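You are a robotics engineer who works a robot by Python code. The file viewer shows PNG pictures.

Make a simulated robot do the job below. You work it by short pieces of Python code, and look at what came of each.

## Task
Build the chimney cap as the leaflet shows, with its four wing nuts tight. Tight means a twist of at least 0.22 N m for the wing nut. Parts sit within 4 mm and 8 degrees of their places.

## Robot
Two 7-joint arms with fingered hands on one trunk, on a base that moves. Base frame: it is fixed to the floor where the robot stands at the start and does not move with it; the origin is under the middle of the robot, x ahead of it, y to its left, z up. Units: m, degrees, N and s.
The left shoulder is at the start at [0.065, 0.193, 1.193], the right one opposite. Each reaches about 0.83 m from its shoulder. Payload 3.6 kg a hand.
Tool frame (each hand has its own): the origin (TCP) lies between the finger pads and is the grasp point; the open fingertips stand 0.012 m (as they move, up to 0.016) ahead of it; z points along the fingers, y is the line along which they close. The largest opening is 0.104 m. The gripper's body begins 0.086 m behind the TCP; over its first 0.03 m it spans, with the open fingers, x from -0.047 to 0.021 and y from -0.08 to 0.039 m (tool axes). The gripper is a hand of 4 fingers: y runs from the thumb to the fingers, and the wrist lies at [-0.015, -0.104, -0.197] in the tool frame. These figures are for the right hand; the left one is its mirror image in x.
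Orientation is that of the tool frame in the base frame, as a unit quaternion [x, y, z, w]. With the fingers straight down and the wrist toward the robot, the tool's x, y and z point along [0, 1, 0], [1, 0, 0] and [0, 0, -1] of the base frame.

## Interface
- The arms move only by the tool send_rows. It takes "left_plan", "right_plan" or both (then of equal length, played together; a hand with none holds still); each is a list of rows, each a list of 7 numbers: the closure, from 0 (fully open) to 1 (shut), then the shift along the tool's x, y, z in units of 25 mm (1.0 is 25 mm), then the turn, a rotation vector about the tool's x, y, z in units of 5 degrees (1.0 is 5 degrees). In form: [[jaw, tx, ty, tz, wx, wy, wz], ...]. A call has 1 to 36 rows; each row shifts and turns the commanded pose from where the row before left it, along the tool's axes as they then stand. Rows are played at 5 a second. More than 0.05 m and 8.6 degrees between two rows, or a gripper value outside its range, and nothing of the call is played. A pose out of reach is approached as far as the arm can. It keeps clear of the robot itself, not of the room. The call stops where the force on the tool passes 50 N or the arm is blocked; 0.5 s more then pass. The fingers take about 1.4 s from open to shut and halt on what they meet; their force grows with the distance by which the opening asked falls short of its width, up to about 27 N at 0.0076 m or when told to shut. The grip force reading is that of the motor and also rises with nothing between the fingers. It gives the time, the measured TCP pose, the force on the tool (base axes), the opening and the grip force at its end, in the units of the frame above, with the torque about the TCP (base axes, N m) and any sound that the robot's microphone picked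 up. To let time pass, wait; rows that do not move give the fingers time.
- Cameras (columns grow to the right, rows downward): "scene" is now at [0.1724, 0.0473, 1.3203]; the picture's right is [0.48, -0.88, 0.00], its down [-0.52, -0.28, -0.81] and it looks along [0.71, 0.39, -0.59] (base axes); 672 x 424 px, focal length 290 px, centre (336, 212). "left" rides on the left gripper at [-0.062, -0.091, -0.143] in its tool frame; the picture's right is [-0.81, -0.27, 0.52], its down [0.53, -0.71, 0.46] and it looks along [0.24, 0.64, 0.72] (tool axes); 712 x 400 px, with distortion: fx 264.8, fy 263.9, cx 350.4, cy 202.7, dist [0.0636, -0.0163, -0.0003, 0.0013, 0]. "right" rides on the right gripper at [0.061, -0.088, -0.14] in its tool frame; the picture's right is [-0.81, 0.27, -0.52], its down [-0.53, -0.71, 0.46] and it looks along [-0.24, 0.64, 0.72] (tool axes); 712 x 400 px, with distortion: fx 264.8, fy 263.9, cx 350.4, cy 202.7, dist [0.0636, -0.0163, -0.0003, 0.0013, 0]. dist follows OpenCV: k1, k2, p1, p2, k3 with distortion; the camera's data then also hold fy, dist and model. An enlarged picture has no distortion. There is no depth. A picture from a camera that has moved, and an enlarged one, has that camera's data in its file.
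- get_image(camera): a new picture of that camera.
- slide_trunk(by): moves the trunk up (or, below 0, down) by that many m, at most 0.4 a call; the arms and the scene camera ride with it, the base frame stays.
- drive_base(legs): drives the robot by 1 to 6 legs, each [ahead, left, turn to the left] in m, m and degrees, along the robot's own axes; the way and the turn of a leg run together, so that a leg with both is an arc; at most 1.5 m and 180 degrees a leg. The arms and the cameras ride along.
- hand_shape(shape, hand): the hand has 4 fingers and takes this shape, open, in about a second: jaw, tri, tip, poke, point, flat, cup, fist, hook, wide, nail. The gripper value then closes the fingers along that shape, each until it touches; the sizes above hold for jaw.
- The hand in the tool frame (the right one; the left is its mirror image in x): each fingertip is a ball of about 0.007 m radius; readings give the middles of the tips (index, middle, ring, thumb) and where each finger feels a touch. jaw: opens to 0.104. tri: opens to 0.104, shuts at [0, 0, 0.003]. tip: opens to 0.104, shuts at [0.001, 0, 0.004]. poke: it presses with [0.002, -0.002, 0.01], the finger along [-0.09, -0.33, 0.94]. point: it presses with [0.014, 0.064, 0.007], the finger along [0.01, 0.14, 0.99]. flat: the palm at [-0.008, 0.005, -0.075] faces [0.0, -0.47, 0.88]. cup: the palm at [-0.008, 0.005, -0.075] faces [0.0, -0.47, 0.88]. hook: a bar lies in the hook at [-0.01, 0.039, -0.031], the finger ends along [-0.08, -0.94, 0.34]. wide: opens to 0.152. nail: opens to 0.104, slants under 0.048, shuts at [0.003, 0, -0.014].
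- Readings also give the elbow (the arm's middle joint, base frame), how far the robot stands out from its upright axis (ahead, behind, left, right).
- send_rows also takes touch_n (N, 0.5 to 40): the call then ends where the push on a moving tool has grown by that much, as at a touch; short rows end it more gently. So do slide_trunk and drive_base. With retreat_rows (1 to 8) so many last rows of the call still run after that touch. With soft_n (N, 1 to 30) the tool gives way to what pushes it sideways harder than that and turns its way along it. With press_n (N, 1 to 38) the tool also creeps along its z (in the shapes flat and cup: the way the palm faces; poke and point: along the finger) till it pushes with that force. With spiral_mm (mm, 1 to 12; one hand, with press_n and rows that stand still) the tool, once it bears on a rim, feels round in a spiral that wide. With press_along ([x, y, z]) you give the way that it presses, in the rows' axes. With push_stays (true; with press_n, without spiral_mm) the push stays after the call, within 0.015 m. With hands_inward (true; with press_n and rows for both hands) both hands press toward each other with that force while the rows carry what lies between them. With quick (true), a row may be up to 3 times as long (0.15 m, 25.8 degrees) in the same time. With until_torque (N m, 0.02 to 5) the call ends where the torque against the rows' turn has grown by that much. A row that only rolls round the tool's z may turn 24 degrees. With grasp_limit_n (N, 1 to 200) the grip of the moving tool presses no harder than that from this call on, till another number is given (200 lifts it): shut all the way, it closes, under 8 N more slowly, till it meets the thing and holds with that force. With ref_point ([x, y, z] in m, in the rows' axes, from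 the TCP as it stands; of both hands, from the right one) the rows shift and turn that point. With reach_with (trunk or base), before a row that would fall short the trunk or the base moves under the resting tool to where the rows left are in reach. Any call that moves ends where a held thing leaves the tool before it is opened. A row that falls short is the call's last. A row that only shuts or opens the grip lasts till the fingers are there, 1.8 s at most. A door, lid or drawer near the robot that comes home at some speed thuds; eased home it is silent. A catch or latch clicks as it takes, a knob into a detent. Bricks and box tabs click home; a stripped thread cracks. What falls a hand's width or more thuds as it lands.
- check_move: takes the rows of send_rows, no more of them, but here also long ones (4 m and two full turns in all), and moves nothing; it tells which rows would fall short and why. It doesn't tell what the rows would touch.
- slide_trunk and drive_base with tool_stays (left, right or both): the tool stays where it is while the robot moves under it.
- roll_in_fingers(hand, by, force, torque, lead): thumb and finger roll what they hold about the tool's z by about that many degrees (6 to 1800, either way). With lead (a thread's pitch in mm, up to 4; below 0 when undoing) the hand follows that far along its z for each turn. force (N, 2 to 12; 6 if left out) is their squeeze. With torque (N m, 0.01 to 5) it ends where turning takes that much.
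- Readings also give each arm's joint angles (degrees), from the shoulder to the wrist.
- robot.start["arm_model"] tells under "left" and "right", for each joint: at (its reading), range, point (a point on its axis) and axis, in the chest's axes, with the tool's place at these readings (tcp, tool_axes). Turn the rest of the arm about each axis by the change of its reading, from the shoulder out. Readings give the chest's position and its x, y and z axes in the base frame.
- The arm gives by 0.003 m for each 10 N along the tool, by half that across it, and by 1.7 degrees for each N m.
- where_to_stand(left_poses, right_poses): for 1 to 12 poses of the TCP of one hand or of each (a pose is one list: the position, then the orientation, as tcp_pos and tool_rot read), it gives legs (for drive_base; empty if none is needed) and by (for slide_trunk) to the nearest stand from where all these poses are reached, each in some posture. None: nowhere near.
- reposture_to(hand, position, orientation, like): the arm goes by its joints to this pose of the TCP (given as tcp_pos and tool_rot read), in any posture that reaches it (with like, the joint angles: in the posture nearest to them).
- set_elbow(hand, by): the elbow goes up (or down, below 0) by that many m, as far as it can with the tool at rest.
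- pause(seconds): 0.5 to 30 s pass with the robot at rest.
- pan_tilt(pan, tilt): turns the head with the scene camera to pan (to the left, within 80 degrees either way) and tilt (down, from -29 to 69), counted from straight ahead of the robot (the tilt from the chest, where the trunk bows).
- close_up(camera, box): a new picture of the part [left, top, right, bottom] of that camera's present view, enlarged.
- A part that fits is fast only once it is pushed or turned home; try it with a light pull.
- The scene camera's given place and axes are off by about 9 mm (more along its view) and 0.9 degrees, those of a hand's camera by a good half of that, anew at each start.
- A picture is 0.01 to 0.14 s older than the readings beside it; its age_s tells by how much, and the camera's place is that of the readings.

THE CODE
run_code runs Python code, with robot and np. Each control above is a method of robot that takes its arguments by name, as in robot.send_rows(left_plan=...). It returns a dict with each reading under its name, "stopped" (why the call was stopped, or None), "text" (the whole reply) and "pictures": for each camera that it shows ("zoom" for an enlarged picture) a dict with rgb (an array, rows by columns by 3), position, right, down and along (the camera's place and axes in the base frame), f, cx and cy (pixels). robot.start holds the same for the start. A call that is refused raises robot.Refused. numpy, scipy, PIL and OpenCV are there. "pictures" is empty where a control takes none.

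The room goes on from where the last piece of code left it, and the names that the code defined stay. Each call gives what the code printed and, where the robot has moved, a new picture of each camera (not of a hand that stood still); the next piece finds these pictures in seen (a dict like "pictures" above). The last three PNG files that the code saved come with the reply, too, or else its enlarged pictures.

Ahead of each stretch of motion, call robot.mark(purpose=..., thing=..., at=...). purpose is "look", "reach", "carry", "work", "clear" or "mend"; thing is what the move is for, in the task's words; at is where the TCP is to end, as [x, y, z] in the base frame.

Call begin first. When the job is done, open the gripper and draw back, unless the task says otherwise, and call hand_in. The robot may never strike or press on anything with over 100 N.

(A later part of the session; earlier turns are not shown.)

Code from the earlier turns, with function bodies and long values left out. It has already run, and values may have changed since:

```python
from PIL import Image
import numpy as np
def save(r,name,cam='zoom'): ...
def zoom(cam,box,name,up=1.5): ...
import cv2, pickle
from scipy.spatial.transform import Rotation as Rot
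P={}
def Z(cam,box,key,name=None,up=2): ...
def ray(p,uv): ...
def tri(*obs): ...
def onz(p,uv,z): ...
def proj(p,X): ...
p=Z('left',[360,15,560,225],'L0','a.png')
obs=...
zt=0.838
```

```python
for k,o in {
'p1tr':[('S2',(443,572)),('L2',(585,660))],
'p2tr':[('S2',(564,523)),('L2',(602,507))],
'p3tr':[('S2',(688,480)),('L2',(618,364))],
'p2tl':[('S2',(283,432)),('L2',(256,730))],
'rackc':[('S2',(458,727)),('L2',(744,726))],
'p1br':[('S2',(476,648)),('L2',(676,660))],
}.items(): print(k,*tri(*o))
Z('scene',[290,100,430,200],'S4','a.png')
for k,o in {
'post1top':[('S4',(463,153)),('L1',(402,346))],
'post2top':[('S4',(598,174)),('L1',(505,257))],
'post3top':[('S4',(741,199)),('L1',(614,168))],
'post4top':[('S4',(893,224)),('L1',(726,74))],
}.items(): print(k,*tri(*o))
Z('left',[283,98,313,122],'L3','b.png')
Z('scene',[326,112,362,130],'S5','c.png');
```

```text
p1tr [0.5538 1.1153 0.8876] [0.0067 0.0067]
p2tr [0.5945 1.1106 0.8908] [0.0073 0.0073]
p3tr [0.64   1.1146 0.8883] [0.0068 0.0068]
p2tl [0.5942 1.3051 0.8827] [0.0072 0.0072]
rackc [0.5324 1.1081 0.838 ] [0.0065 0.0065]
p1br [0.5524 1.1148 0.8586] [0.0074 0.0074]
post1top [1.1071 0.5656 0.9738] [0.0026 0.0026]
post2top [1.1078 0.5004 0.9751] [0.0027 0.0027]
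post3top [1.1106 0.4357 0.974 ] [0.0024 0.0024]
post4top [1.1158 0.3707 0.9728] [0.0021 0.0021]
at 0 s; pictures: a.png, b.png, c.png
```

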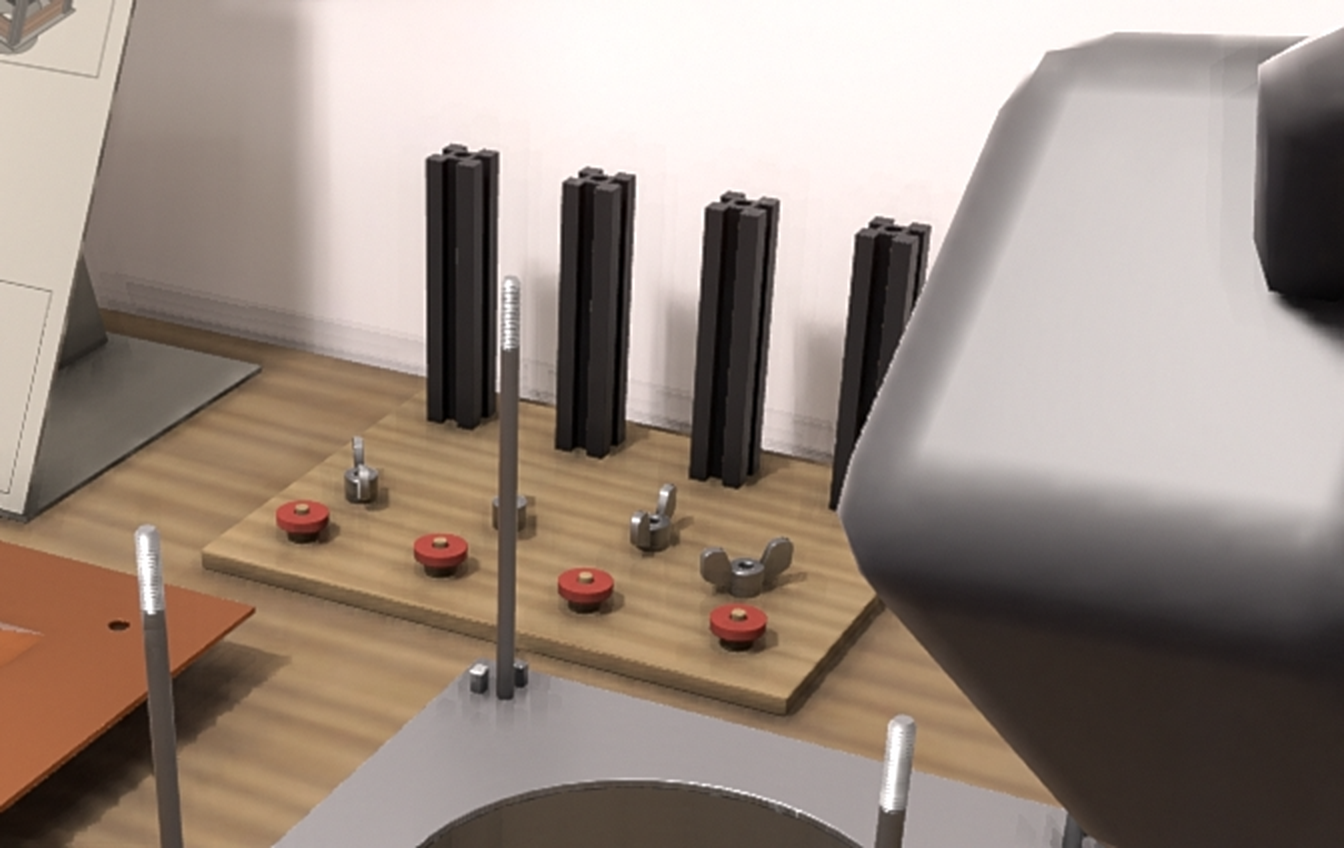

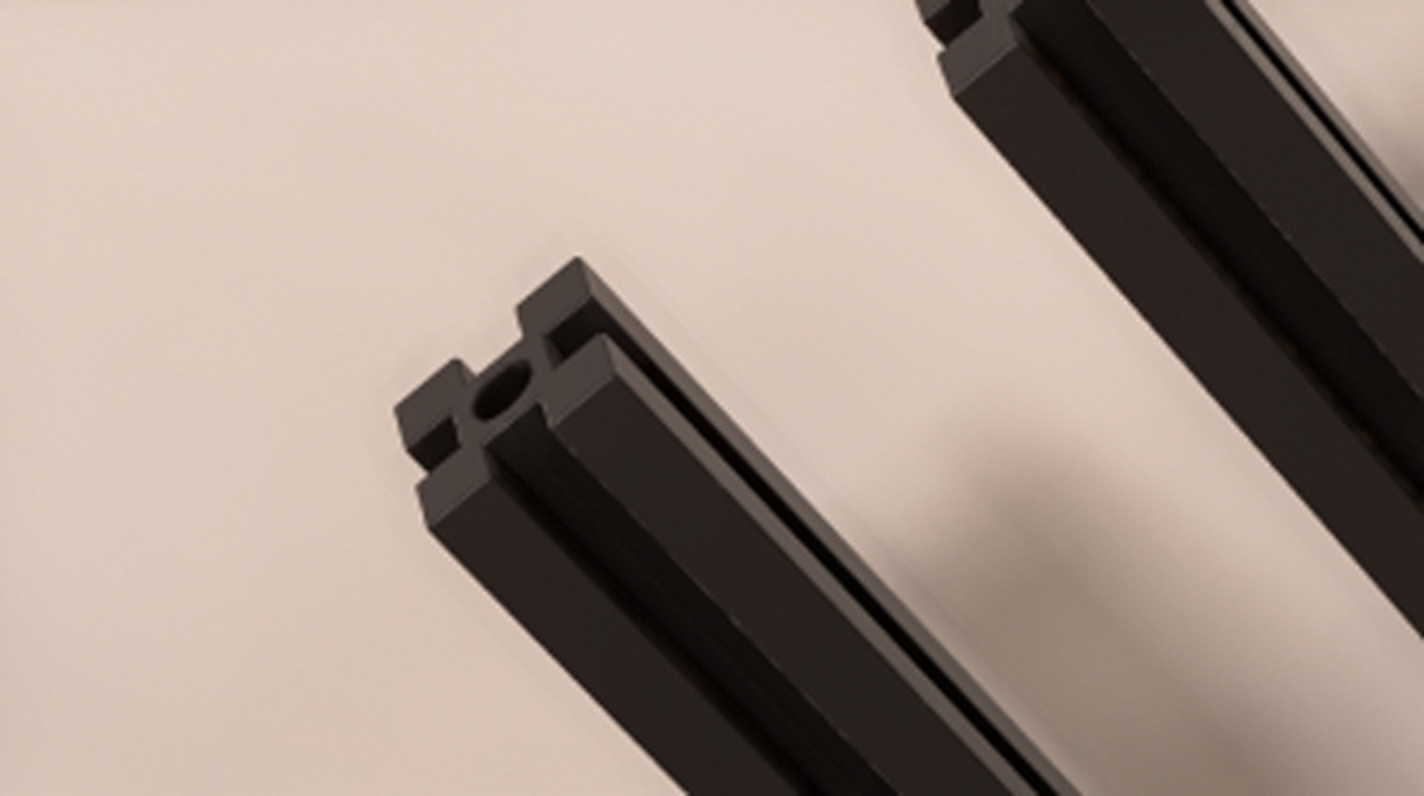

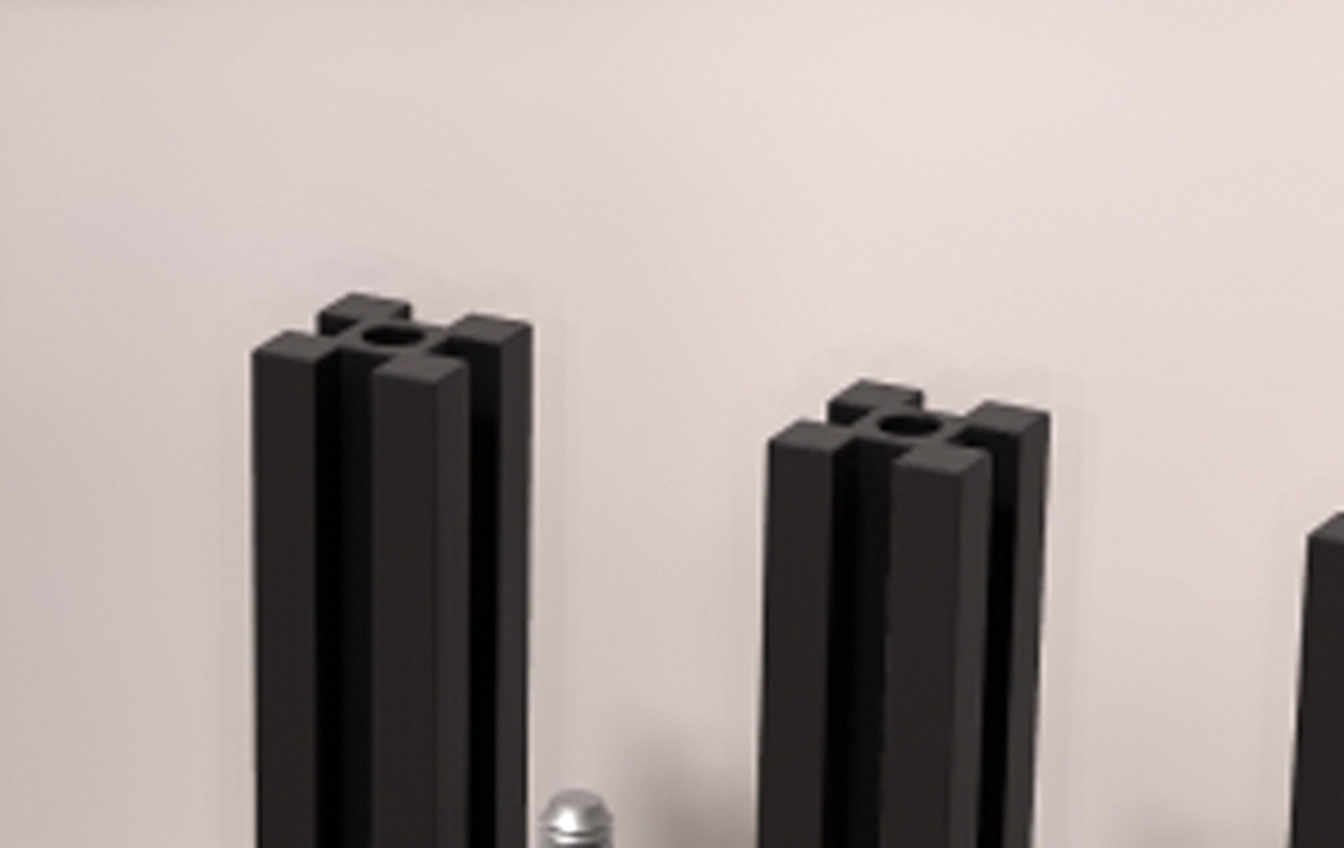

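```python
R0=np.array([[0,1,0],[1,0,0],[0,0,-1.]]).T   # columns: tool x,y,z in base
def Rz(a): return Rot.from_euler('z',a,degrees=True).as_matrix()
def Ry(a): return Rot.from_euler('y',a,degrees=True).as_matrix()
def Rx(a): return Rot.from_euler('x',a,degrees=True).as_matrix()
def down(yaw=0,pitch=0): return Rz(yaw)@Ry(-pitch)@R0
def pose(p,R): return list(map(float,p))+list(map(float,Rot.from_matrix(R).as_quat()))
rods={'A':(0.624,0.383),'B':(0.626,0.186),'C':(0.821,0.188),'D':(0.819,0.384)}
posts=[(1.11,0.565),(1.11,0.5),(1.112,0.435),(1.114,0.37)]
def wts(**k):
    r=robot.where_to_stand(**k); print(r['text'])
wts(left_poses=[pose((*posts[0],0.96),down())])
wts(right_poses=[pose((*posts[3],0.96),down())])
wts(left_poses=[pose((*p,0.96),down()) for p in posts]+[pose((*rods[k],z),down()) for k in rods for z in (1.01,1.17)])
wts(right_poses=[pose((*p,0.96),down()) for p in posts]+[pose((*rods[k],z),down()) for k in rods for z in (1.01,1.17)])
wts(left_poses=[pose((0.555,1.21,0.885),down()),pose((0.86,1.21,0.92),down())])
wts(left_poses=[pose((0.555,1.21,0.885),down()),pose((0.86,1.21,0.92),down()),pose((0.625,0.285,0.94),down()),pose((0.82,0.285,0.94),down()),pose((0.72,0.383,0.94),down(-90)),pose((0.72,0.187,0.94),down(-90))])
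wts(left_poses=[pose((0.975,0.565,0.865),down()),pose((1.02,0.37,0.865),down())])
```

```text
legs: [[0.45, 0.375, 0.0]]
by: -0.1
legs: [[0.45, 0.375, 0.0], [0.0, 0.0, 15.0]]
by: 0.0
legs: [[0.3, 0.6, 0.0], [0.0, 0.0, -60.0]]
by: 0.0
legs: [[0.3, 0.6, 0.0], [0.0, 0.0, 30.0]]
by: -0.2
legs: [[0.45, 0.6, 0.0]]
by: -0.1
legs: [[0.375, 0.6, 0.0], [0.0, 0.0, -30.0]]
by: 0.1
legs: [[0.45, 0.375, 0.0]]
by: 0.0
at 0 s; pictures: scene
```

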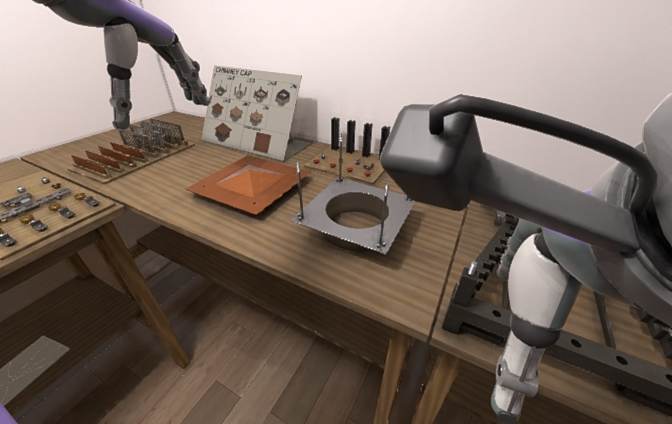

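```python
for x in (1.15,1.25,1.35,1.5):
    print(x); wts(left_poses=[pose((x,0.565,0.96),down())])
print('side leg foot',onz('S3',(550,680),0),onz('S3',(568,660),0))
print('right leg feet',onz('r',(203,287),0),onz('r',(228,297),0))
print('shelf',tri(('S3',(1148,680)),('r',(205,195))))
for z in (0.15,0.2,0.25,0.3): print(z,onz('S3',(408,303),z),onz('S3',(1148,680),z),onz('r',(0,108),z),onz('r',(215,228),z), onz('l',(480,262),z))
Z('left',[230,150,712,400],'t','a.png')
Z('right',[0,60,420,400],'t2','b.png');
```

```text
1.15
legs: [[0.45, 0.375, 0.0], [0.0, 0.0, -15.0]]
by: 0.0
1.25
legs: [[0.375, 0.525, 0.0], [0.0, 0.0, -60.0]]
by: 0.0
1.35
legs: None
by: None
1.5
legs: None
by: None
side leg foot [0.4012 0.9474 0.    ] [0.4344 0.9489 0.    ]
right leg feet [ 0.565   0.0884 -0.    ] [ 0.5703 -0.0169  0.    ]
shelf (array([0.2073, 0.0445, 1.3147]), array([0.029, 0.029]))
0.15 [0.7351 1.7318 0.15  ] [0.7579 0.1529 0.15  ] [0.7621 0.922  0.15  ] [0.7411 0.1773 0.15  ] [0.7234 0.3399 0.15  ]
0.2 [0.711  1.6598 0.2   ] [0.7329 0.1483 0.2   ] [0.7399 0.8829 0.2   ] [0.7198 0.1718 0.2   ] [0.7068 0.3412 0.2   ]
0.25 [0.687  1.5878 0.25  ] [0.7079 0.1438 0.25  ] [0.7176 0.8439 0.25  ] [0.6984 0.1662 0.25  ] [0.6903 0.3425 0.25  ]
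0.3 [0.6629 1.5159 0.3   ] [0.6828 0.1393 0.3   ] [0.6954 0.8049 0.3   ] [0.6771 0.1607 0.3   ] [0.6737 0.3438 0.3   ]
at 0 s; pictures: scene, a.png, b.png
```

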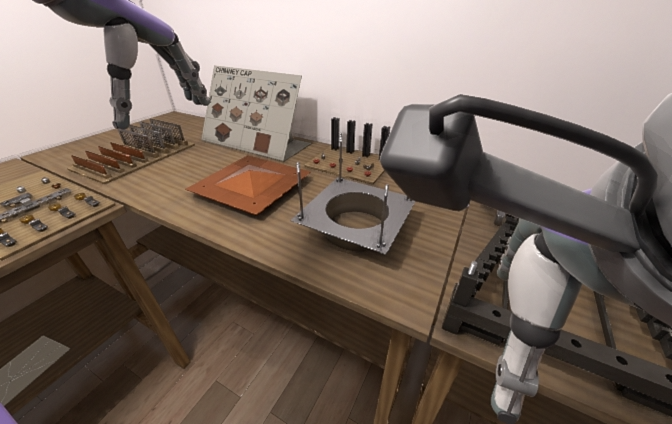

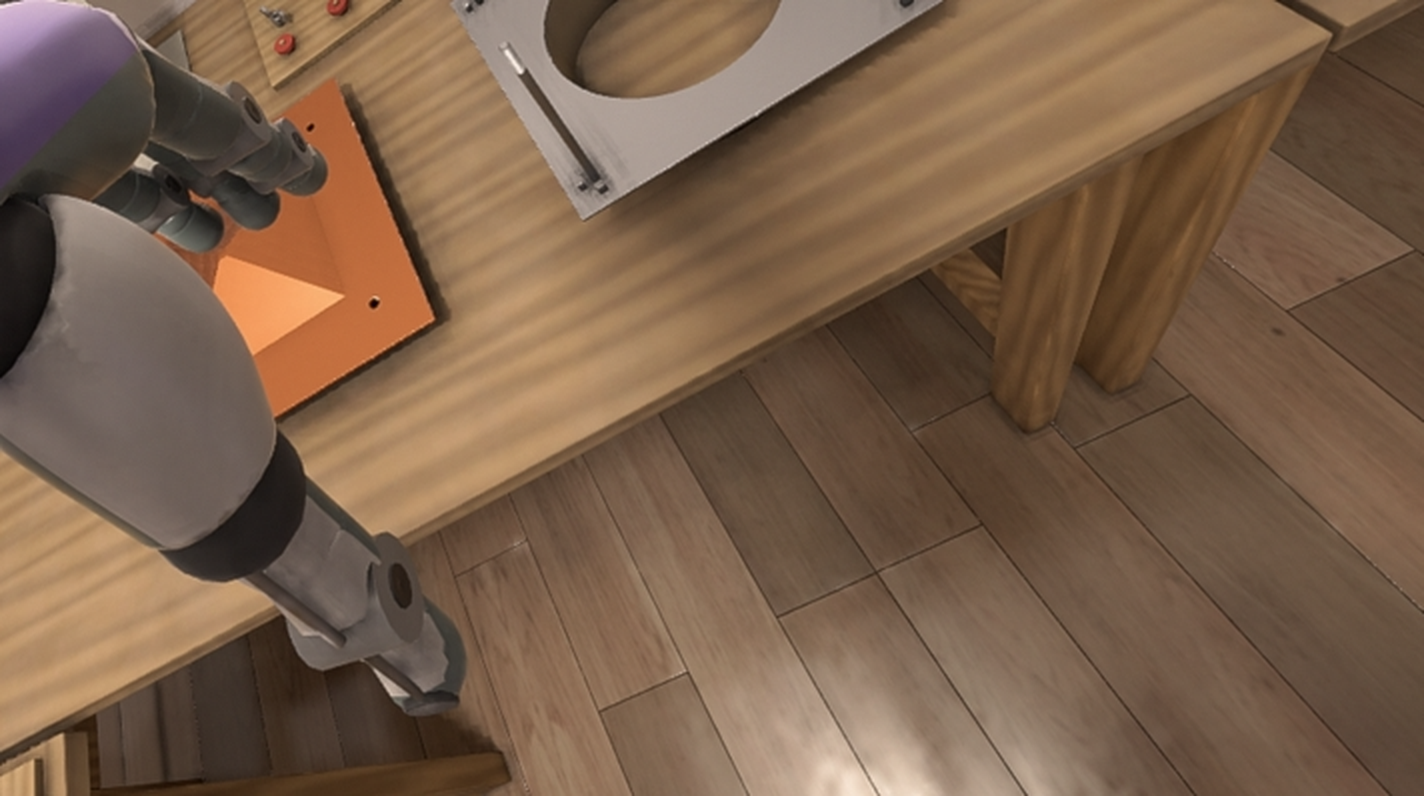

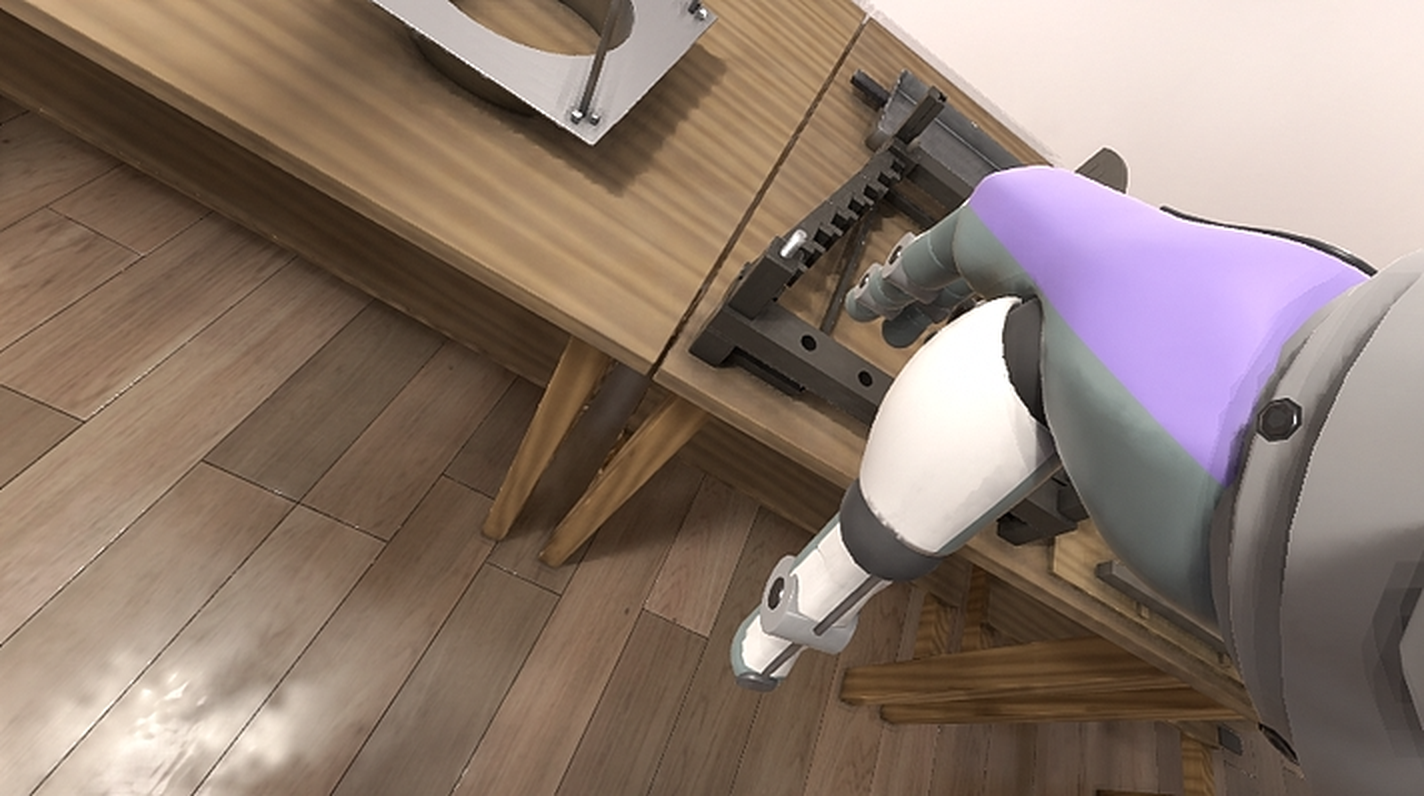

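```python
from scipy.optimize import least_squares
AM=robot.start['arm_model']
def _rot(ax,a):
    x,y,z=ax;K=np.array([[0,-z,y],[z,0,-x],[-y,x,0]]);return np.eye(3)+np.sin(a)*K+(1-np.cos(a))*K@K
class Arm:
    def __init__(s,h):
        m=AM[h];s.at=np.radians(m['at']);s.lo,s.hi=np.radians(np.array(m['range'])).T
        s.pt=np.array(m['point']);s.ax=np.array(m['axis']);s.ax/=np.linalg.norm(s.ax,axis=1)[:,None]
        s.tcp=np.array(m['tcp']);s.R=Rot.from_matrix(np.array(m['tool_axes']).T).as_matrix()
    def fk(s,q):
        R=np.eye(3);t=np.zeros(3);pts=[];axs=[]
        for i in range(7):
            pts.append(R@s.pt[i]+t);axs.append(R@s.ax[i])
            Ri=_rot(s.ax[i],q[i]-s.at[i]);t=R@(s.pt[i]-Ri@s.pt[i])+t;R=R@Ri
        return R@s.tcp+t,R@s.R,np.array(pts),np.array(axs)
    def ik(s,p,Rt,q0,it=60,center=0.0):
        q=q0.copy();mid=(s.lo+s.hi)/2;hw=(s.hi-s.lo)/2
        for k in range(it):
            x,R,pts,axs=s.fk(q)
            e=np.r_[p-x,0.2*Rot.from_matrix(Rt@R.T).as_rotvec()]
            J=np.vstack([np.cross(axs,x-pts).T,0.2*axs.T])
            Ji=J.T@np.linalg.inv(J@J.T+1e-4*np.eye(6))
            dq=Ji@e
            if center and k<it-8:
                u=(q-mid)/hw; dq+=(np.eye(7)-Ji@J)@(-center*u**5)
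            elif np.linalg.norm(e)<2e-4: break
            n=np.abs(dq).max()
            if n>0.3: dq*=0.3/n
            q=np.clip(q+dq,s.lo,s.hi)
        x,R,pts,axs=s.fk(q)
        e=np.linalg.norm(np.r_[p-x,0.2*Rot.from_matrix(Rt@R.T).as_rotvec()])
        return q,e,pts
ARM={h:Arm(h) for h in ('left','right')}
S=robot.start
Rc0=np.array(S['chest axes']).T; pc0=np.array(S['chest position'])
for h in ARM:
    x,R,pts,_=ARM[h].fk(np.radians(S[h+'_joint angles']))
    print(h,Rc0@x+pc0,S[h+'_tcp_pos']);print((Rc0@pts.T).T+pc0); print('wrist in tool',(pts[4:]-x)@R)
def chest(st):
    x,y,hd=st[:3];dz=st[3] if len(st)>3 else 0
    return Rz(hd)@pc0+np.array([x,y,dz]),Rz(hd)@Rc0
def trypose(h,st,p,R,q0=None,it=40):
    pc,Rc=chest(st);a=ARM[h]
    q,e,pts=a.ik(Rc.T@(np.array(p)-pc),Rc.T@R,a.at if q0 is None else q0,it=it,center=0.5)
    return q,e,(Rc@pts.T).T+pc,np.degrees(np.minimum(q-a.lo,a.hi-q)).min()
import time;t=time.time()
st=(0.3,0.6,-60)
for yaw in (0,-90,90):
  print('yaw',yaw)
  for n,p in [('post',(*posts[0],0.96)),('post',(*posts[3],0.96)),('post',(*posts[3],1.1))]+[(k,(*rods[k],z)) for k in rods for z in (1.01,1.17)]:
    q,e,pts,m=trypose('left',st,p,down(yaw));print(n,p,np.degrees(q).round(),round(e,4),pts[3].round(2),round(m))
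print(time.time()-t)
```

```text
left [0.4189 0.4343 1.2007] [0.4194, 0.4345, 1.2013]
[[0.0648 0.1245 1.1922]
 [0.0648 0.1925 1.1922]
 [0.0609 0.2855 1.2023]
 [0.0758 0.5017 1.242 ]
 [0.1554 0.5039 1.2967]
 [0.3142 0.4492 1.3978]
 [0.3473 0.4493 1.3539]]
wrist in tool [[ 0.0698 -0.2632 -0.0965]
 [ 0.0149 -0.1044 -0.1972]
 [ 0.015  -0.0713 -0.1534]]
right [ 0.3549 -0.007   1.1202] [0.3559, -0.0072, 1.1213]
[[ 0.0648 -0.1247  1.1922]
 [ 0.0648 -0.1927  1.1922]
 [ 0.1489 -0.229   1.2115]
 [ 0.3535 -0.2882  1.2678]
 [ 0.3371 -0.196   1.2922]
 [ 0.2506 -0.0222  1.3174]
 [ 0.2837 -0.0222  1.2735]]
wrist in tool [[-0.1889 -0.0181 -0.172 ]
 [-0.015  -0.1045 -0.1972]
 [-0.015  -0.0714 -0.1533]]
yaw 0
post (1.11, 0.565, 0.96) [ 32.  80.   1.  75.  51. -69.  50.] 0.0 [0.78 0.76 1.14] 46
post (1.114, 0.37, 0.96) [-46. 130.  37.  48.  91. -49.  65.] 0.0 [0.8  0.57 1.24] 17
post (1.114, 0.37, 1.1) [-35. 131.  48.  43.  88. -66.  53.] 0.0 [0.79 0.58 1.28] 16
A (0.624, 0.383, 1.01) [-27. 147.  57. 144.  89. -95. 161.] 0.0 [0.74 0.52 1.35] 0
A (0.624, 0.383, 1.17) [  5. 146.  57. 132. 115. -96. 134.] 0.0 [0.69 0.62 1.44] 1
B (0.626, 0.186, 1.01) [ -50.  147.   75.  101.   78. -106.  138.] 0.1115 [0.76 0.48 1.25] 0
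B (0.626, 0.186, 1.17) [ -30.  147.   77.   92.   93. -110.  125.] 0.1163 [0.74 0.51 1.34] 0
C (0.821, 0.188, 1.01) [-44. 147.  60.  83.  74. -86. 110.] 0.009 [0.76 0.49 1.27] 0
C (0.821, 0.188, 1.17) [-31. 147.  66.  73.  82. -97.  95.] 0.0346 [0.75 0.51 1.33] 0
D (0.819, 0.384, 1.01) [-11. 123.  29. 126.  70. -82. 121.] 0.0002 [0.78 0.66 1.32] 18
D (0.819, 0.384, 1.17) [ 11. 130.  30. 116.  92. -89. 102.] 0.0001 [0.74 0.69 1.39] 17
yaw -90
post (1.11, 0.565, 0.96) [ 88.  66. -12.  22.  74. -92. -84.] 0.0243 [0.81 0.67 1.16] 20
post (1.114, 0.37, 0.96) [-66. 126.  84.  19. 136. -68. -74.] 0.047 [0.81 0.58 1.18] 0
post (1.114, 0.37, 1.1) [-49. 127.  74.  19. 132. -78. -67.] 0.0495 [0.8  0.58 1.24] 17
A (0.624, 0.383, 1.01) [ 71.  78. -38. 144.  69. -72.  41.] 0.051 [0.8  0.73 1.15] 0
A (0.624, 0.383, 1.17) [ 15. 111.  47. 138. 110. -64.  35.] 0.0001 [0.77 0.74 1.32] 6
B (0.626, 0.186, 1.01) [-37. 139.  60. 114.  74. -44.  52.] 0.0001 [0.78 0.53 1.29] 8
B (0.626, 0.186, 1.17) [-26. 139.  73. 104.  99. -60.  34.] 0.0002 [0.76 0.55 1.34] 8
C (0.821, 0.188, 1.01) [-40. 130.  55.  84. 109. -39.  -4.] 0.0002 [0.8  0.57 1.27] 17
C (0.821, 0.188, 1.17) [-32. 133.  71.  74. 113. -63.  -6.] 0.0002 [0.78 0.57 1.31] 14
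D (0.819, 0.384, 1.01) [ 27.  84.   6. 116.  91. -62.  -5.] 0.0 [0.78 0.77 1.16] 28
D (0.819, 0.384, 1.17) [ 14. 102.  36. 106. 113. -71.  -6.] 0.0001 [0.78 0.76 1.27] 38
yaw 90
post (1.11, 0.565, 0.96) [  98.   49.  -28.   24.    5. -108.  106.] 0.0188 [0.8  0.57 1.15] 7
post (1.114, 0.37, 0.96) [-63. 147.  42.  10. 108. -92. 125.] 0.0739 [0.77 0.48 1.17] 0
post (1.114, 0.37, 1.1) [ -54.  147.   37.    2.  109. -106.  113.] 0.1041 [0.77 0.48 1.22] 0
A (0.624, 0.383, 1.01) [-11. 147.  26. 117. 149. -73. 172.] 0.0975 [0.73 0.56 1.39] 0
A (0.624, 0.383, 1.17) [   5.  147.   31.  106.  157. -100.  172.] 0.0873 [0.7  0.61 1.43] 0
B (0.626, 0.186, 1.01) [-39. 147.  46.  71. 139. -96. 172.] 0.1698 [0.76 0.5  1.29] 0
B (0.626, 0.186, 1.17) [ -26.  147.   49.   61.  146. -114.  172.] 0.1911 [0.74 0.52 1.35] 0
C (0.821, 0.188, 1.01) [ -56.  147.   57.   29.  111. -115.  163.] 0.2177 [0.77 0.48 1.22] 0
C (0.821, 0.188, 1.17) [ -42.  147.   48.   21.  114. -115.  154.] 0.2652 [0.76 0.49 1.28] 0
D (0.819, 0.384, 1.01) [-24. 147.  23.  88. 127. -94. 172.] 0.0044 [0.75 0.53 1.35] 0
D (0.819, 0.384, 1.17) [ -11.  147.   29.   78.  130. -115.  166.] 0.0101 [0.73 0.56 1.39] 0
0.8696088790893555
at 0 s; pictures: none, as the robot has not moved
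```

```python
QN={'left':np.radians([40,85,0,100,80,-70,30]),'right':np.radians([40,85,0,100,-80,70,-30])}
print(trypose('right',(0,0,0),(0.4194,-0.4345,1.2013),down(),np.radians([47.3,96.6,-13,104.8,-95.4,85.6,-16.3]))[:2])
def qual(h,st,p,R):
    q,e,pts,m=trypose(h,st,p,R,QN[h],it=30)
    if e>0.002: return -e*1000
    pc,Rc=chest(st)
    # crude clearance of hand from chest/head
    head=pc+Rz(st[2])@np.array([0.06,0,0.13])
    c=min(np.linalg.norm(pts[5]-head),np.linalg.norm(pts[5]-pc),np.linalg.norm(np.array(p)-pc))
    return min(m,np.degrees(q[3])-15,(c-0.2)*300)
def search(h,groups,xs,ys,hs,top=8):
    out=[]
    for x in xs:
      for y in ys:
        for hd in hs:
            st=(x,y,hd);sc=[];ch=[]
            for ps,Rs in groups:
                v=[min(qual(h,st,p,R) for p in ps) for R in Rs];sc.append(max(v));ch.append(int(np.argmax(v)))
                if sc[-1]<-15:break
            out.append((round(min(sc),1),st,np.round(sc),ch))
    out.sort(key=lambda o:-o[0])
    for o in out[:top]:print(h,o)
G=[([(*posts[0],0.96),(*posts[3],0.96)],[down(0)])]+[([(*rods[k],1.01),(*rods[k],1.17)],[down(0),down(-90),down(90)]) for k in 'ABCD']
t=time.time()
search('right',G,[0.3,0.37,0.44],[0.4,0.5,0.6],[0,20,40])
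search('left',G,[0.3,0.37,0.44],[0.35,0.45,0.55],[0,-20,-40,-60]);print(time.time()-t)
```

```text
(array([ 0.9   ,  1.7961,  0.0598,  1.8251, -1.3903,  1.378 , -2.8753]), np.float64(4.002751565202901e-06))
right (np.float64(-7.1), (0.3, 0.4, 40), array([19., -7.,  6.,  4., 21.]), [0, 1, 2, 0, 2])
right (np.float64(-7.2), (0.37, 0.6, 0), array([15.,  0., -7., 13., 24.]), [0, 2, 0, 0, 2])
right (np.float64(-16.0), (0.3, 0.5, 20), array([-16.]), [0])
right (np.float64(-19.5), (0.37, 0.5, 0), array([-19.]), [0])
right (np.float64(-25.7), (0.3, 0.6, 20), array([  5.,   5., -26.]), [0, 2, 2])
right (np.float64(-26.9), (0.44, 0.6, 40), array([ 29., -27.]), [0, 2])
right (np.float64(-30.3), (0.37, 0.6, 20), array([ 26., -30.]), [0, 2])
right (np.float64(-48.8), (0.3, 0.5, 40), array([ 28., -49.]), [0, 2])
left (np.float64(-7.4), (0.3, 0.55, -40), array([ 4., -7., 35., 33., 30.]), [0, 1, 1, 1, 1])
left (np.float64(-20.2), (0.37, 0.55, -20), array([ -3., -20.]), [0, 1])
left (np.float64(-20.6), (0.3, 0.45, -20), array([-21.]), [0])
left (np.float64(-28.4), (0.37, 0.45, 0), array([-28.]), [0])
left (np.float64(-40.2), (0.3, 0.35, -20), array([ 13., -40.]), [0, 1])
left (np.float64(-41.6), (0.37, 0.35, 0), array([ 12., -42.]), [0, 1])
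left (np.float64(-52.5), (0.3, 0.55, -20), array([-53.]), [0])
left (np.float64(-53.7), (0.44, 0.45, 0), array([ 19., -54.]), [0, 1])
8.482013940811157
at 0 s; pictures: none, as the robot has not moved
```

```python
QN['right']=np.radians([40,85,0,100,-80,70,-150])
CAMT={'left':np.array([-0.062,-0.091,-0.143]),'right':np.array([0.061,-0.088,-0.14])}
def qual(h,st,p,R,verbose=False):
    q,e,pts,m=trypose(h,st,p,R,QN[h],it=30)
    pc,Rc=chest(st)
    head=pc+Rz(st[2])@np.array([0.04,0,0.15])
    cam=np.array(p)+R@CAMT[h]
    c=min(min(np.linalg.norm(x-head) for x in (pts[5],cam,pts[4])),min(np.linalg.norm(x-pc) for x in (pts[5],cam,np.array(p))))
    if verbose: print(np.round(p,3),np.degrees(q).round(),round(e,4),'elbow',pts[3].round(2),'clear',round(c,3))
    if e>0.002: return -e*1000
    return min(m,np.degrees(q[3])-15,(c-0.2)*300)
G=[([(*posts[0],0.96),(*posts[3],0.96)],[down(0)])]+[([(*rods[k],1.01),(*rods[k],1.17)],[down(0),down(-90)]) for k in 'ABCD']
t=time.time()
search('left',G,[0.27,0.3,0.33,0.36],[0.5,0.55,0.6,0.64],[-30,-40,-50,-60])
search('right',G[:1]+[(g[0],[down(0),down(90)]) for g in G[1:]],[0.27,0.31,0.35,0.39],[0.4,0.47,0.54,0.62],[0,15,30,45])
GP=[([(0.555,1.21,0.885),(0.86,1.21,0.92),(0.86,1.21,1.1)],[down(0)]),([(0.625,0.285,0.94),(0.625,0.285,1.13)],[down(0)]),([(0.82,0.285,0.94),(0.82,0.285,1.13)],[down(0)]),([(0.72,0.383,0.94),(0.72,0.383,1.13)],[down(-90)]),([(0.72,0.187,0.94),(0.72,0.187,1.13)],[down(-90)])]
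search('left',GP,[0.27,0.31,0.35,0.39],[0.5,0.55,0.6,0.64],[-10,-20,-30,-40,-50])
print(time.time()-t)
```

```text
left (np.float64(1.8), (0.33, 0.64, -50), array([18.,  2., 35., 33., 31.]), [0, 1, 1, 1, 1])
left (np.float64(1.2), (0.27, 0.6, -60), array([10.,  1., 32., 30., 26.]), [0, 0, 1, 1, 1])
left (np.float64(0.3), (0.3, 0.6, -60), array([33.,  0., 30., 31., 28.]), [0, 0, 1, 1, 1])
left (np.float64(-3.8), (0.3, 0.6, -50), array([13., -4., 34., 32., 29.]), [0, 1, 1, 1, 1])
left (np.float64(-4.9), (0.33, 0.6, -40), array([ 7., -5., 34., 34., 32.]), [0, 1, 1, 1, 1])
left (np.float64(-5.7), (0.36, 0.64, -50), array([34., -6., 35., 33., 27.]), [0, 1, 1, 1, 1])
left (np.float64(-6.0), (0.3, 0.64, -60), array([19., -6., 32., 31., 28.]), [0, 1, 1, 1, 1])
left (np.float64(-6.4), (0.36, 0.64, -40), array([10., -6., 25., 28., 33.]), [0, 1, 1, 1, 1])
right (np.float64(-21.5), (0.27, 0.47, 30), array([-22.]), [0])
right (np.float64(-22.0), (0.27, 0.62, 45), array([-22.]), [0])
right (np.float64(-24.2), (0.35, 0.54, 0), array([-24.]), [0])
right (np.float64(-29.0), (0.39, 0.47, 0), array([-29.]), [0])
right (np.float64(-29.3), (0.35, 0.4, 15), array([-29.]), [0])
right (np.float64(-34.4), (0.31, 0.47, 15), array([-34.]), [0])
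right (np.float64(-41.8), (0.27, 0.62, 30), array([-42.]), [0])
right (np.float64(-45.7), (0.27, 0.4, 30), array([-46.]), [0])
left (np.float64(13.7), (0.31, 0.6, -30), array([18., 14., 18., 29., 24.]), [0, 0, 0, 0, 0])
left (np.float64(13.2), (0.27, 0.64, -40), array([15., 13., 17., 34., 30.]), [0, 0, 0, 0, 0])
left (np.float64(12.4), (0.31, 0.64, -40), array([19., 12., 16., 27., 31.]), [0, 0, 0, 0, 0])
left (np.float64(12.0), (0.35, 0.6, -40), array([12., 12., 15., 13., 38.]), [0, 0, 0, 0, 0])
left (np.float64(11.7), (0.35, 0.64, -40), array([22., 12., 15., 21., 31.]), [0, 0, 0, 0, 0])
left (np.float64(11.3), (0.27, 0.64, -30), array([23., 14., 18., 37., 11.]), [0, 0, 0, 0, 0])
left (np.float64(9.8), (0.31, 0.64, -30), array([19., 10., 18., 33., 15.]), [0, 0, 0, 0, 0])
left (np.float64(8.7), (0.35, 0.64, -50), array([ 9., 11., 13., 13., 37.]), [0, 0, 0, 0, 0])
21.83980917930603
at 0 s; pictures: none, as the robot has not moved
```

```python
for zt in (0.833,0.84):
    print('zt',zt)
    print(' wall L1',onz('L1',(312,648),zt),onz('L1',(480,520),zt),onz('L1',(1135,2),zt))
    print(' post4 foot',onz('L1',(847,293),zt+0.01),onz('L1',(881,269),zt+0.01),' post1 foot',onz('L1',(541,529),zt+0.01),onz('L1',(574,505),zt+0.01))
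    print(' tray',onz('L1',(893,208),zt+0.01),onz('L1',(500,508),zt+0.01),onz('L1',(1046,405),zt+0.01),onz('L1',(1046,414),zt))
    print(' wall S4',onz('S4',(110,312),zt),onz('S4',(400,373),zt),onz('S4',(800,460),zt))
    print(' post feet S4',onz('S4',(428,420),zt+0.01),onz('S4',(473,428),zt+0.01),onz('S4',(495,413),zt+0.01))
c=[(395,410),(579,257),(614,373),(430,527)]
for z in (0.97,):
    X=[onz('L3',u,z) for u in c];print(np.array(X),[np.linalg.norm(X[i]-X[i-1]) for i in range(4)])
    print('groove',np.linalg.norm(onz('L3',(493,474),z)-onz('L3',(550,427),z)),'bore',np.linalg.norm(onz('L3',(474,414),z)-onz('L3',(531,366),z)))
Z('left',[330,70,400,110],'t','a.png')
Z('scene',[85,0,225,135],'t2','b.png');
```

```text
zt 0.833
 wall L1 [1.1831 0.75   0.833 ] [1.1816 0.6206 0.833 ] [1.1908 0.1797 0.833 ]
 post4 foot [1.1223 0.3796 0.843 ] [1.1209 0.359  0.843 ]  post1 foot [1.1202 0.5823 0.843 ] [1.1193 0.5596 0.843 ]
 tray [1.1596 0.3367 0.843 ] [1.1621 0.6018 0.843 ] [0.9547 0.3335 0.843 ] [0.962 0.335 0.833]
 wall S4 [1.1643 0.8104 0.833 ] [1.1686 0.6371 0.833 ] [1.1708 0.4236 0.833 ]
 post feet S4 [1.1067 0.5857 0.843 ] [1.109  0.5629 0.843 ] [1.1289 0.562  0.843 ]
zt 0.84
 wall L1 [1.1714 0.7448 0.84  ] [1.1699 0.6172 0.84  ] [1.179  0.1824 0.84  ]
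 post4 foot [1.1112 0.3795 0.85  ] [1.1098 0.3592 0.85  ]  post1 foot [1.1092 0.5793 0.85  ] [1.1083 0.557  0.85  ]
 tray [1.148  0.3372 0.85  ] [1.1504 0.5986 0.85  ] [0.946 0.334 0.85 ] [0.9533 0.3355 0.84  ]
 wall S4 [1.1501 0.7995 0.84  ] [1.1542 0.6287 0.84  ] [1.1565 0.4182 0.84  ]
 post feet S4 [1.093  0.5778 0.85  ] [1.0953 0.5553 0.85  ] [1.1149 0.5544 0.85  ]
[[1.1339 0.5804 0.97  ]
 [1.1342 0.5564 0.97  ]
 [1.1107 0.5563 0.97  ]
 [1.11   0.5799 0.97  ]] [np.float64(0.023872968136219), np.float64(0.024004788703208945), np.float64(0.0235580117911203), np.float64(0.023598618087715763)]
groove 0.007288089137424251 bore 0.007391178964227027
at 0 s; pictures: a.png, b.png
```

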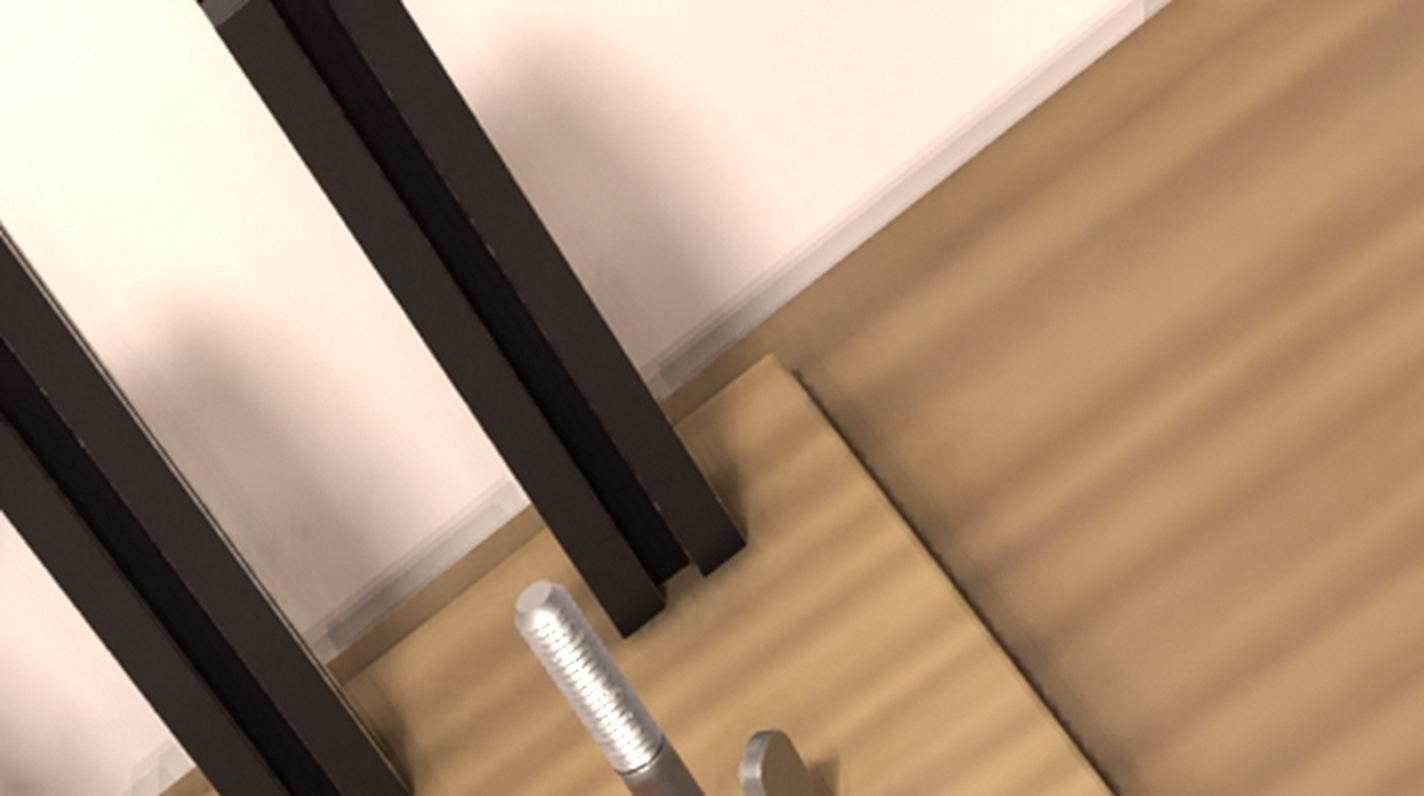

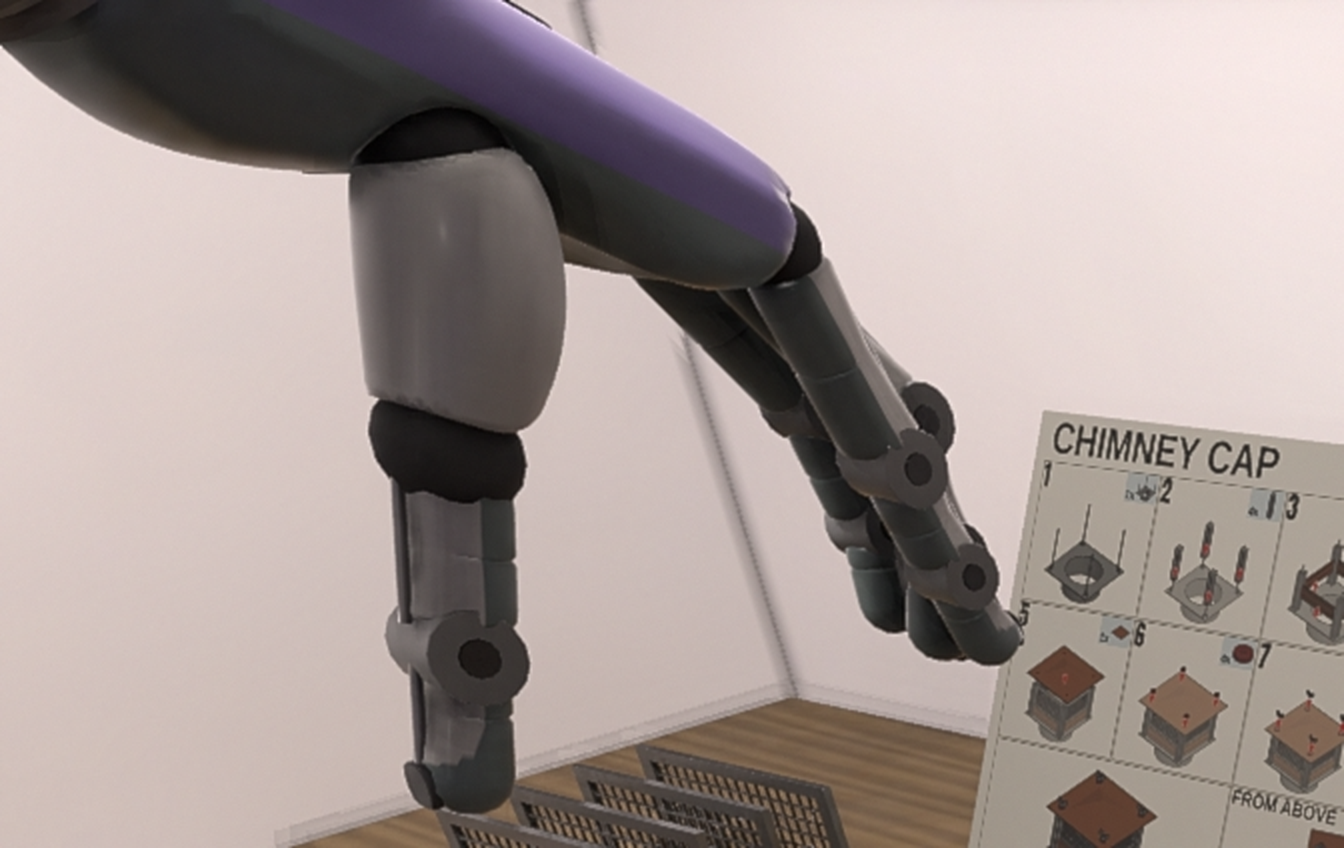

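```python
from scipy.spatial.transform import Slerp
from scipy.ndimage import gaussian_filter1d
LAST=dict(robot.start)
def cur(h,r=None):
    r=r or LAST; return np.array(r[h+'_tcp_pos'],float),Rot.from_quat(r[h+'_tool_rot']).as_matrix()
def torows(T0,Ts,jaws):
    rows=[];p,R=T0
    if np.isscalar(jaws): jaws=[jaws]*len(Ts)
    for (p1,R1),j in zip(Ts,jaws):
        t=R.T@(np.array(p1)-p)/0.025; w=np.degrees(Rot.from_matrix(R.T@R1).as_rotvec())/5
        rows.append([float(j),*map(float,t),*map(float,w)]);p,R=np.array(p1),R1
    return rows
def tobase(st,p,R):
    Q=Rz(st[2]).T; return Q@(np.array(p)-np.array([st[0],st[1],0])),Q@R
def short(t): 
    return '\n'.join(l for l in t.split('\n') if not any(l.startswith(k) for k in ('chest','head','stands','trunk')))
def vcheck(st,lw,rw=None):
    L=torows(cur('left'),[tobase(st,p,R) for p,R in lw],0.5)
    k={'left_plan':L}
    if rw is not None:
        Rr=torows(cur('right'),[tobase(st,p,R) for p,R in rw],0.0); Rr+= [[0,0,0,0,0,0,0]]*(len(L)-len(Rr)); k['right_plan']=Rr
    r=robot.check_move(**k); print(st,r['text'])
park=((0.40,0.07,1.05),down(10,30))
for st in [(0.32,0.62,-45),(0.30,0.61,-55)]:
    for k,pi,yw in (('C',3,-90),('B',2,-90),('D',1,-90),('A',0,-90),('A',0,0)):
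        lw=[((*posts[pi],1.05),down()),((*posts[pi],0.95),down()),((*posts[pi],1.0),down()),((1.0,posts[pi][1],1.16),down()),((*rods[k],1.16),down(yw)),((*rods[k],1.0),down(yw))]
        print(k,yw);vcheck(st,lw,[park])
```

```text
C -90
(0.32, 0.62, -45) left hand would fall short: row 1, 2, 3, 4, 5, 6 (row 1: joint 2 at its end (1 is at the shoulder); short by 0.027 m and 4.0 degrees; another posture of the arm reaches the last pose; with reach_with the robot looks for a place from which the rows are in reach)
right hand would fall short: row 1, 2, 3, 4, 5, 6 (row 1: joint 4 at its end (1 is at the shoulder); short by 0.297 m and 54.0 degrees; another posture of the arm reaches the last pose; with reach_with the robot looks for a place from which the rows are in reach)
left fingertips at the last pose, as now bent (base frame): [[0.696, 0.004, 0.997], [0.709, 0.015, 0.996], [0.722, 0.026, 1.0], [0.618, 0.091, 0.998]]
right fingertips at the last pose, as now bent (base frame): [[0.469, -0.286, 1.076], [0.484, -0.295, 1.075], [0.497, -0.306, 1.079], [0.416, -0.373, 1.018]]
B -90
(0.32, 0.62, -45) left hand would fall short: row 5, 6 (row 5: joint 2 at its end (1 is at the shoulder); short by 0.138 m and 28.0 degrees; another posture of the arm reaches the last pose; with reach_with the robot looks for a place from which the rows are in reach)
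right hand would fall short: row 1, 2, 3, 4, 5, 6 (row 1: joint 4 at its end (1 is at the shoulder); short by 0.297 m and 54.0 degrees; another posture of the arm reaches the last pose; with reach_with the robot looks for a place from which the rows are in reach)
left fingertips at the last pose, as now bent (base frame): [[0.56, -0.136, 0.997], [0.573, -0.125, 0.996], [0.585, -0.113, 1.0], [0.481, -0.049, 0.998]]
right fingertips at the last pose, as now bent (base frame): [[0.469, -0.286, 1.076], [0.484, -0.295, 1.075], [0.497, -0.306, 1.079], [0.416, -0.373, 1.018]]
D -90
(0.32, 0.62, -45) right hand would fall short: row 1, 2, 3, 4, 5, 6 (row 1: joint 4 at its end (1 is at the shoulder); short by 0.297 m and 54.0 degrees; another posture of the arm reaches the last pose; with reach_with the robot looks for a place from which the rows are in reach)
left fingertips at the last pose, as now bent (base frame): [[0.556, 0.141, 0.997], [0.569, 0.152, 0.996], [0.582, 0.163, 1.0], [0.478, 0.228, 0.998]]
right fingertips at the last pose, as now bent (base frame): [[0.469, -0.286, 1.076], [0.484, -0.295, 1.075], [0.497, -0.306, 1.079], [0.416, -0.373, 1.018]]
A -90
(0.32, 0.62, -45) right hand would fall short: row 1, 2, 3, 4, 5, 6 (row 1: joint 4 at its end (1 is at the shoulder); short by 0.297 m and 54.0 degrees; another posture of the arm reaches the last pose; with reach_with the robot looks for a place from which the rows are in reach)
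left fingertips at the last pose, as now bent (base frame): [[0.419, 0.002, 0.997], [0.432, 0.013, 0.996], [0.445, 0.025, 1.0], [0.341, 0.089, 0.998]]
right fingertips at the last pose, as now bent (base frame): [[0.469, -0.286, 1.076], [0.484, -0.295, 1.075], [0.497, -0.306, 1.079], [0.416, -0.373, 1.018]]
A 0
(0.32, 0.62, -45) left hand would fall short: row 5, 6 (row 5: joint 2, 6 at its end (1 is at the shoulder); short by 0.072 m and 0.0 degrees; the last pose is in reach with the trunk moved by 0.1 m; with reach_with the robot looks for a place from which the rows are in reach)
right hand would fall short: row 1, 2, 3, 4, 5, 6 (row 1: joint 4 at its end (1 is at the shoulder); short by 0.297 m and 54.0 degrees; another posture of the arm reaches the last pose; with reach_with the robot looks for a place from which the rows are in reach)
left fingertips at the last pose, as now bent (base frame): [[0.428, 0.084, 0.997], [0.416, 0.097, 0.996], [0.405, 0.109, 1.0], [0.341, 0.005, 0.998]]
right fingertips at the last pose, as now bent (base frame): [[0.469, -0.286, 1.076], [0.484, -0.295, 1.075], [0.497, -0.306, 1.079], [0.416, -0.373, 1.018]]
C -90
(0.3, 0.61, -55) right hand would fall short: row 1, 2, 3, 4, 5, 6 (row 1: joint 4 at its end (1 is at the shoulder); short by 0.209 m and 54.0 degrees; another posture of the arm reaches the last pose; with reach_with the robot looks for a place from which the rows are in reach)
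left fingertips at the last pose, as now bent (base frame): [[0.688, 0.147, 0.997], [0.699, 0.16, 0.996], [0.709, 0.173, 1.0], [0.596, 0.218, 0.998]]
right fingertips at the last pose, as now bent (base frame): [[0.515, -0.178, 1.076], [0.531, -0.184, 1.075], [0.546, -0.193, 1.079], [0.478, -0.273, 1.018]]
B -90
(0.3, 0.61, -55) right hand would fall short: row 1, 2, 3, 4, 5, 6 (row 1: joint 4 at its end (1 is at the shoulder); short by 0.209 m and 54.0 degrees; another posture of the arm reaches the last pose; with reach_with the robot looks for a place from which the rows are in reach)
left fingertips at the last pose, as now bent (base frame): [[0.578, -0.014, 0.997], [0.589, -0.001, 0.996], [0.599, 0.012, 1.0], [0.486, 0.058, 0.998]]
right fingertips at the last pose, as now bent (base frame): [[0.515, -0.178, 1.076], [0.531, -0.184, 1.075], [0.546, -0.193, 1.079], [0.478, -0.273, 1.018]]
D -90
(0.3, 0.61, -55) right hand would fall short: row 1, 2, 3, 4, 5, 6 (row 1: joint 4 at its end (1 is at the shoulder); short by 0.209 m and 54.0 degrees; another posture of the arm reaches the last pose; with reach_with the robot looks for a place from which the rows are in reach)
left fingertips at the last pose, as now bent (base frame): [[0.527, 0.257, 0.997], [0.537, 0.271, 0.996], [0.548, 0.284, 1.0], [0.434, 0.329, 0.998]]
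right fingertips at the last pose, as now bent (base frame): [[0.515, -0.178, 1.076], [0.531, -0.184, 1.075], [0.546, -0.193, 1.079], [0.478, -0.273, 1.018]]
A -90
(0.3, 0.61, -55) left hand would fall short: row 6 (row 6: joint 4 at its end (1 is at the shoulder); short by 0.06 m and 0.0 degrees; the last pose is in reach with the trunk moved by 0.05 m; with reach_with the robot looks for a place from which the rows are in reach)
right hand would fall short: row 1, 2, 3, 4, 5, 6 (row 1: joint 4 at its end (1 is at the shoulder); short by 0.209 m and 54.0 degrees; another posture of the arm reaches the last pose; with reach_with the robot looks for a place from which the rows are in reach)
left fingertips at the last pose, as now bent (base frame): [[0.416, 0.097, 0.997], [0.426, 0.11, 0.996], [0.437, 0.124, 1.0], [0.323, 0.169, 0.998]]
right fingertips at the last pose, as now bent (base frame): [[0.515, -0.178, 1.076], [0.531, -0.184, 1.075], [0.546, -0.193, 1.079], [0.478, -0.273, 1.018]]
A 0
(0.3, 0.61, -55) right hand would fall short: row 1, 2, 3, 4, 5, 6 (row 1: joint 4 at its end (1 is at the shoulder); short by 0.209 m and 54.0 degrees; another posture of the arm reaches the last pose; with reach_with the robot looks for a place from which the rows are in reach)
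left fingertips at the last pose, as now bent (base frame): [[0.41, 0.179, 0.997], [0.396, 0.19, 0.996], [0.383, 0.2, 1.0], [0.338, 0.087, 0.998]]
right fingertips at the last pose, as now bent (base frame): [[0.515, -0.178, 1.076], [0.531, -0.184, 1.075], [0.546, -0.193, 1.079], [0.478, -0.273, 1.018]]
at 0 s; pictures: scene
```

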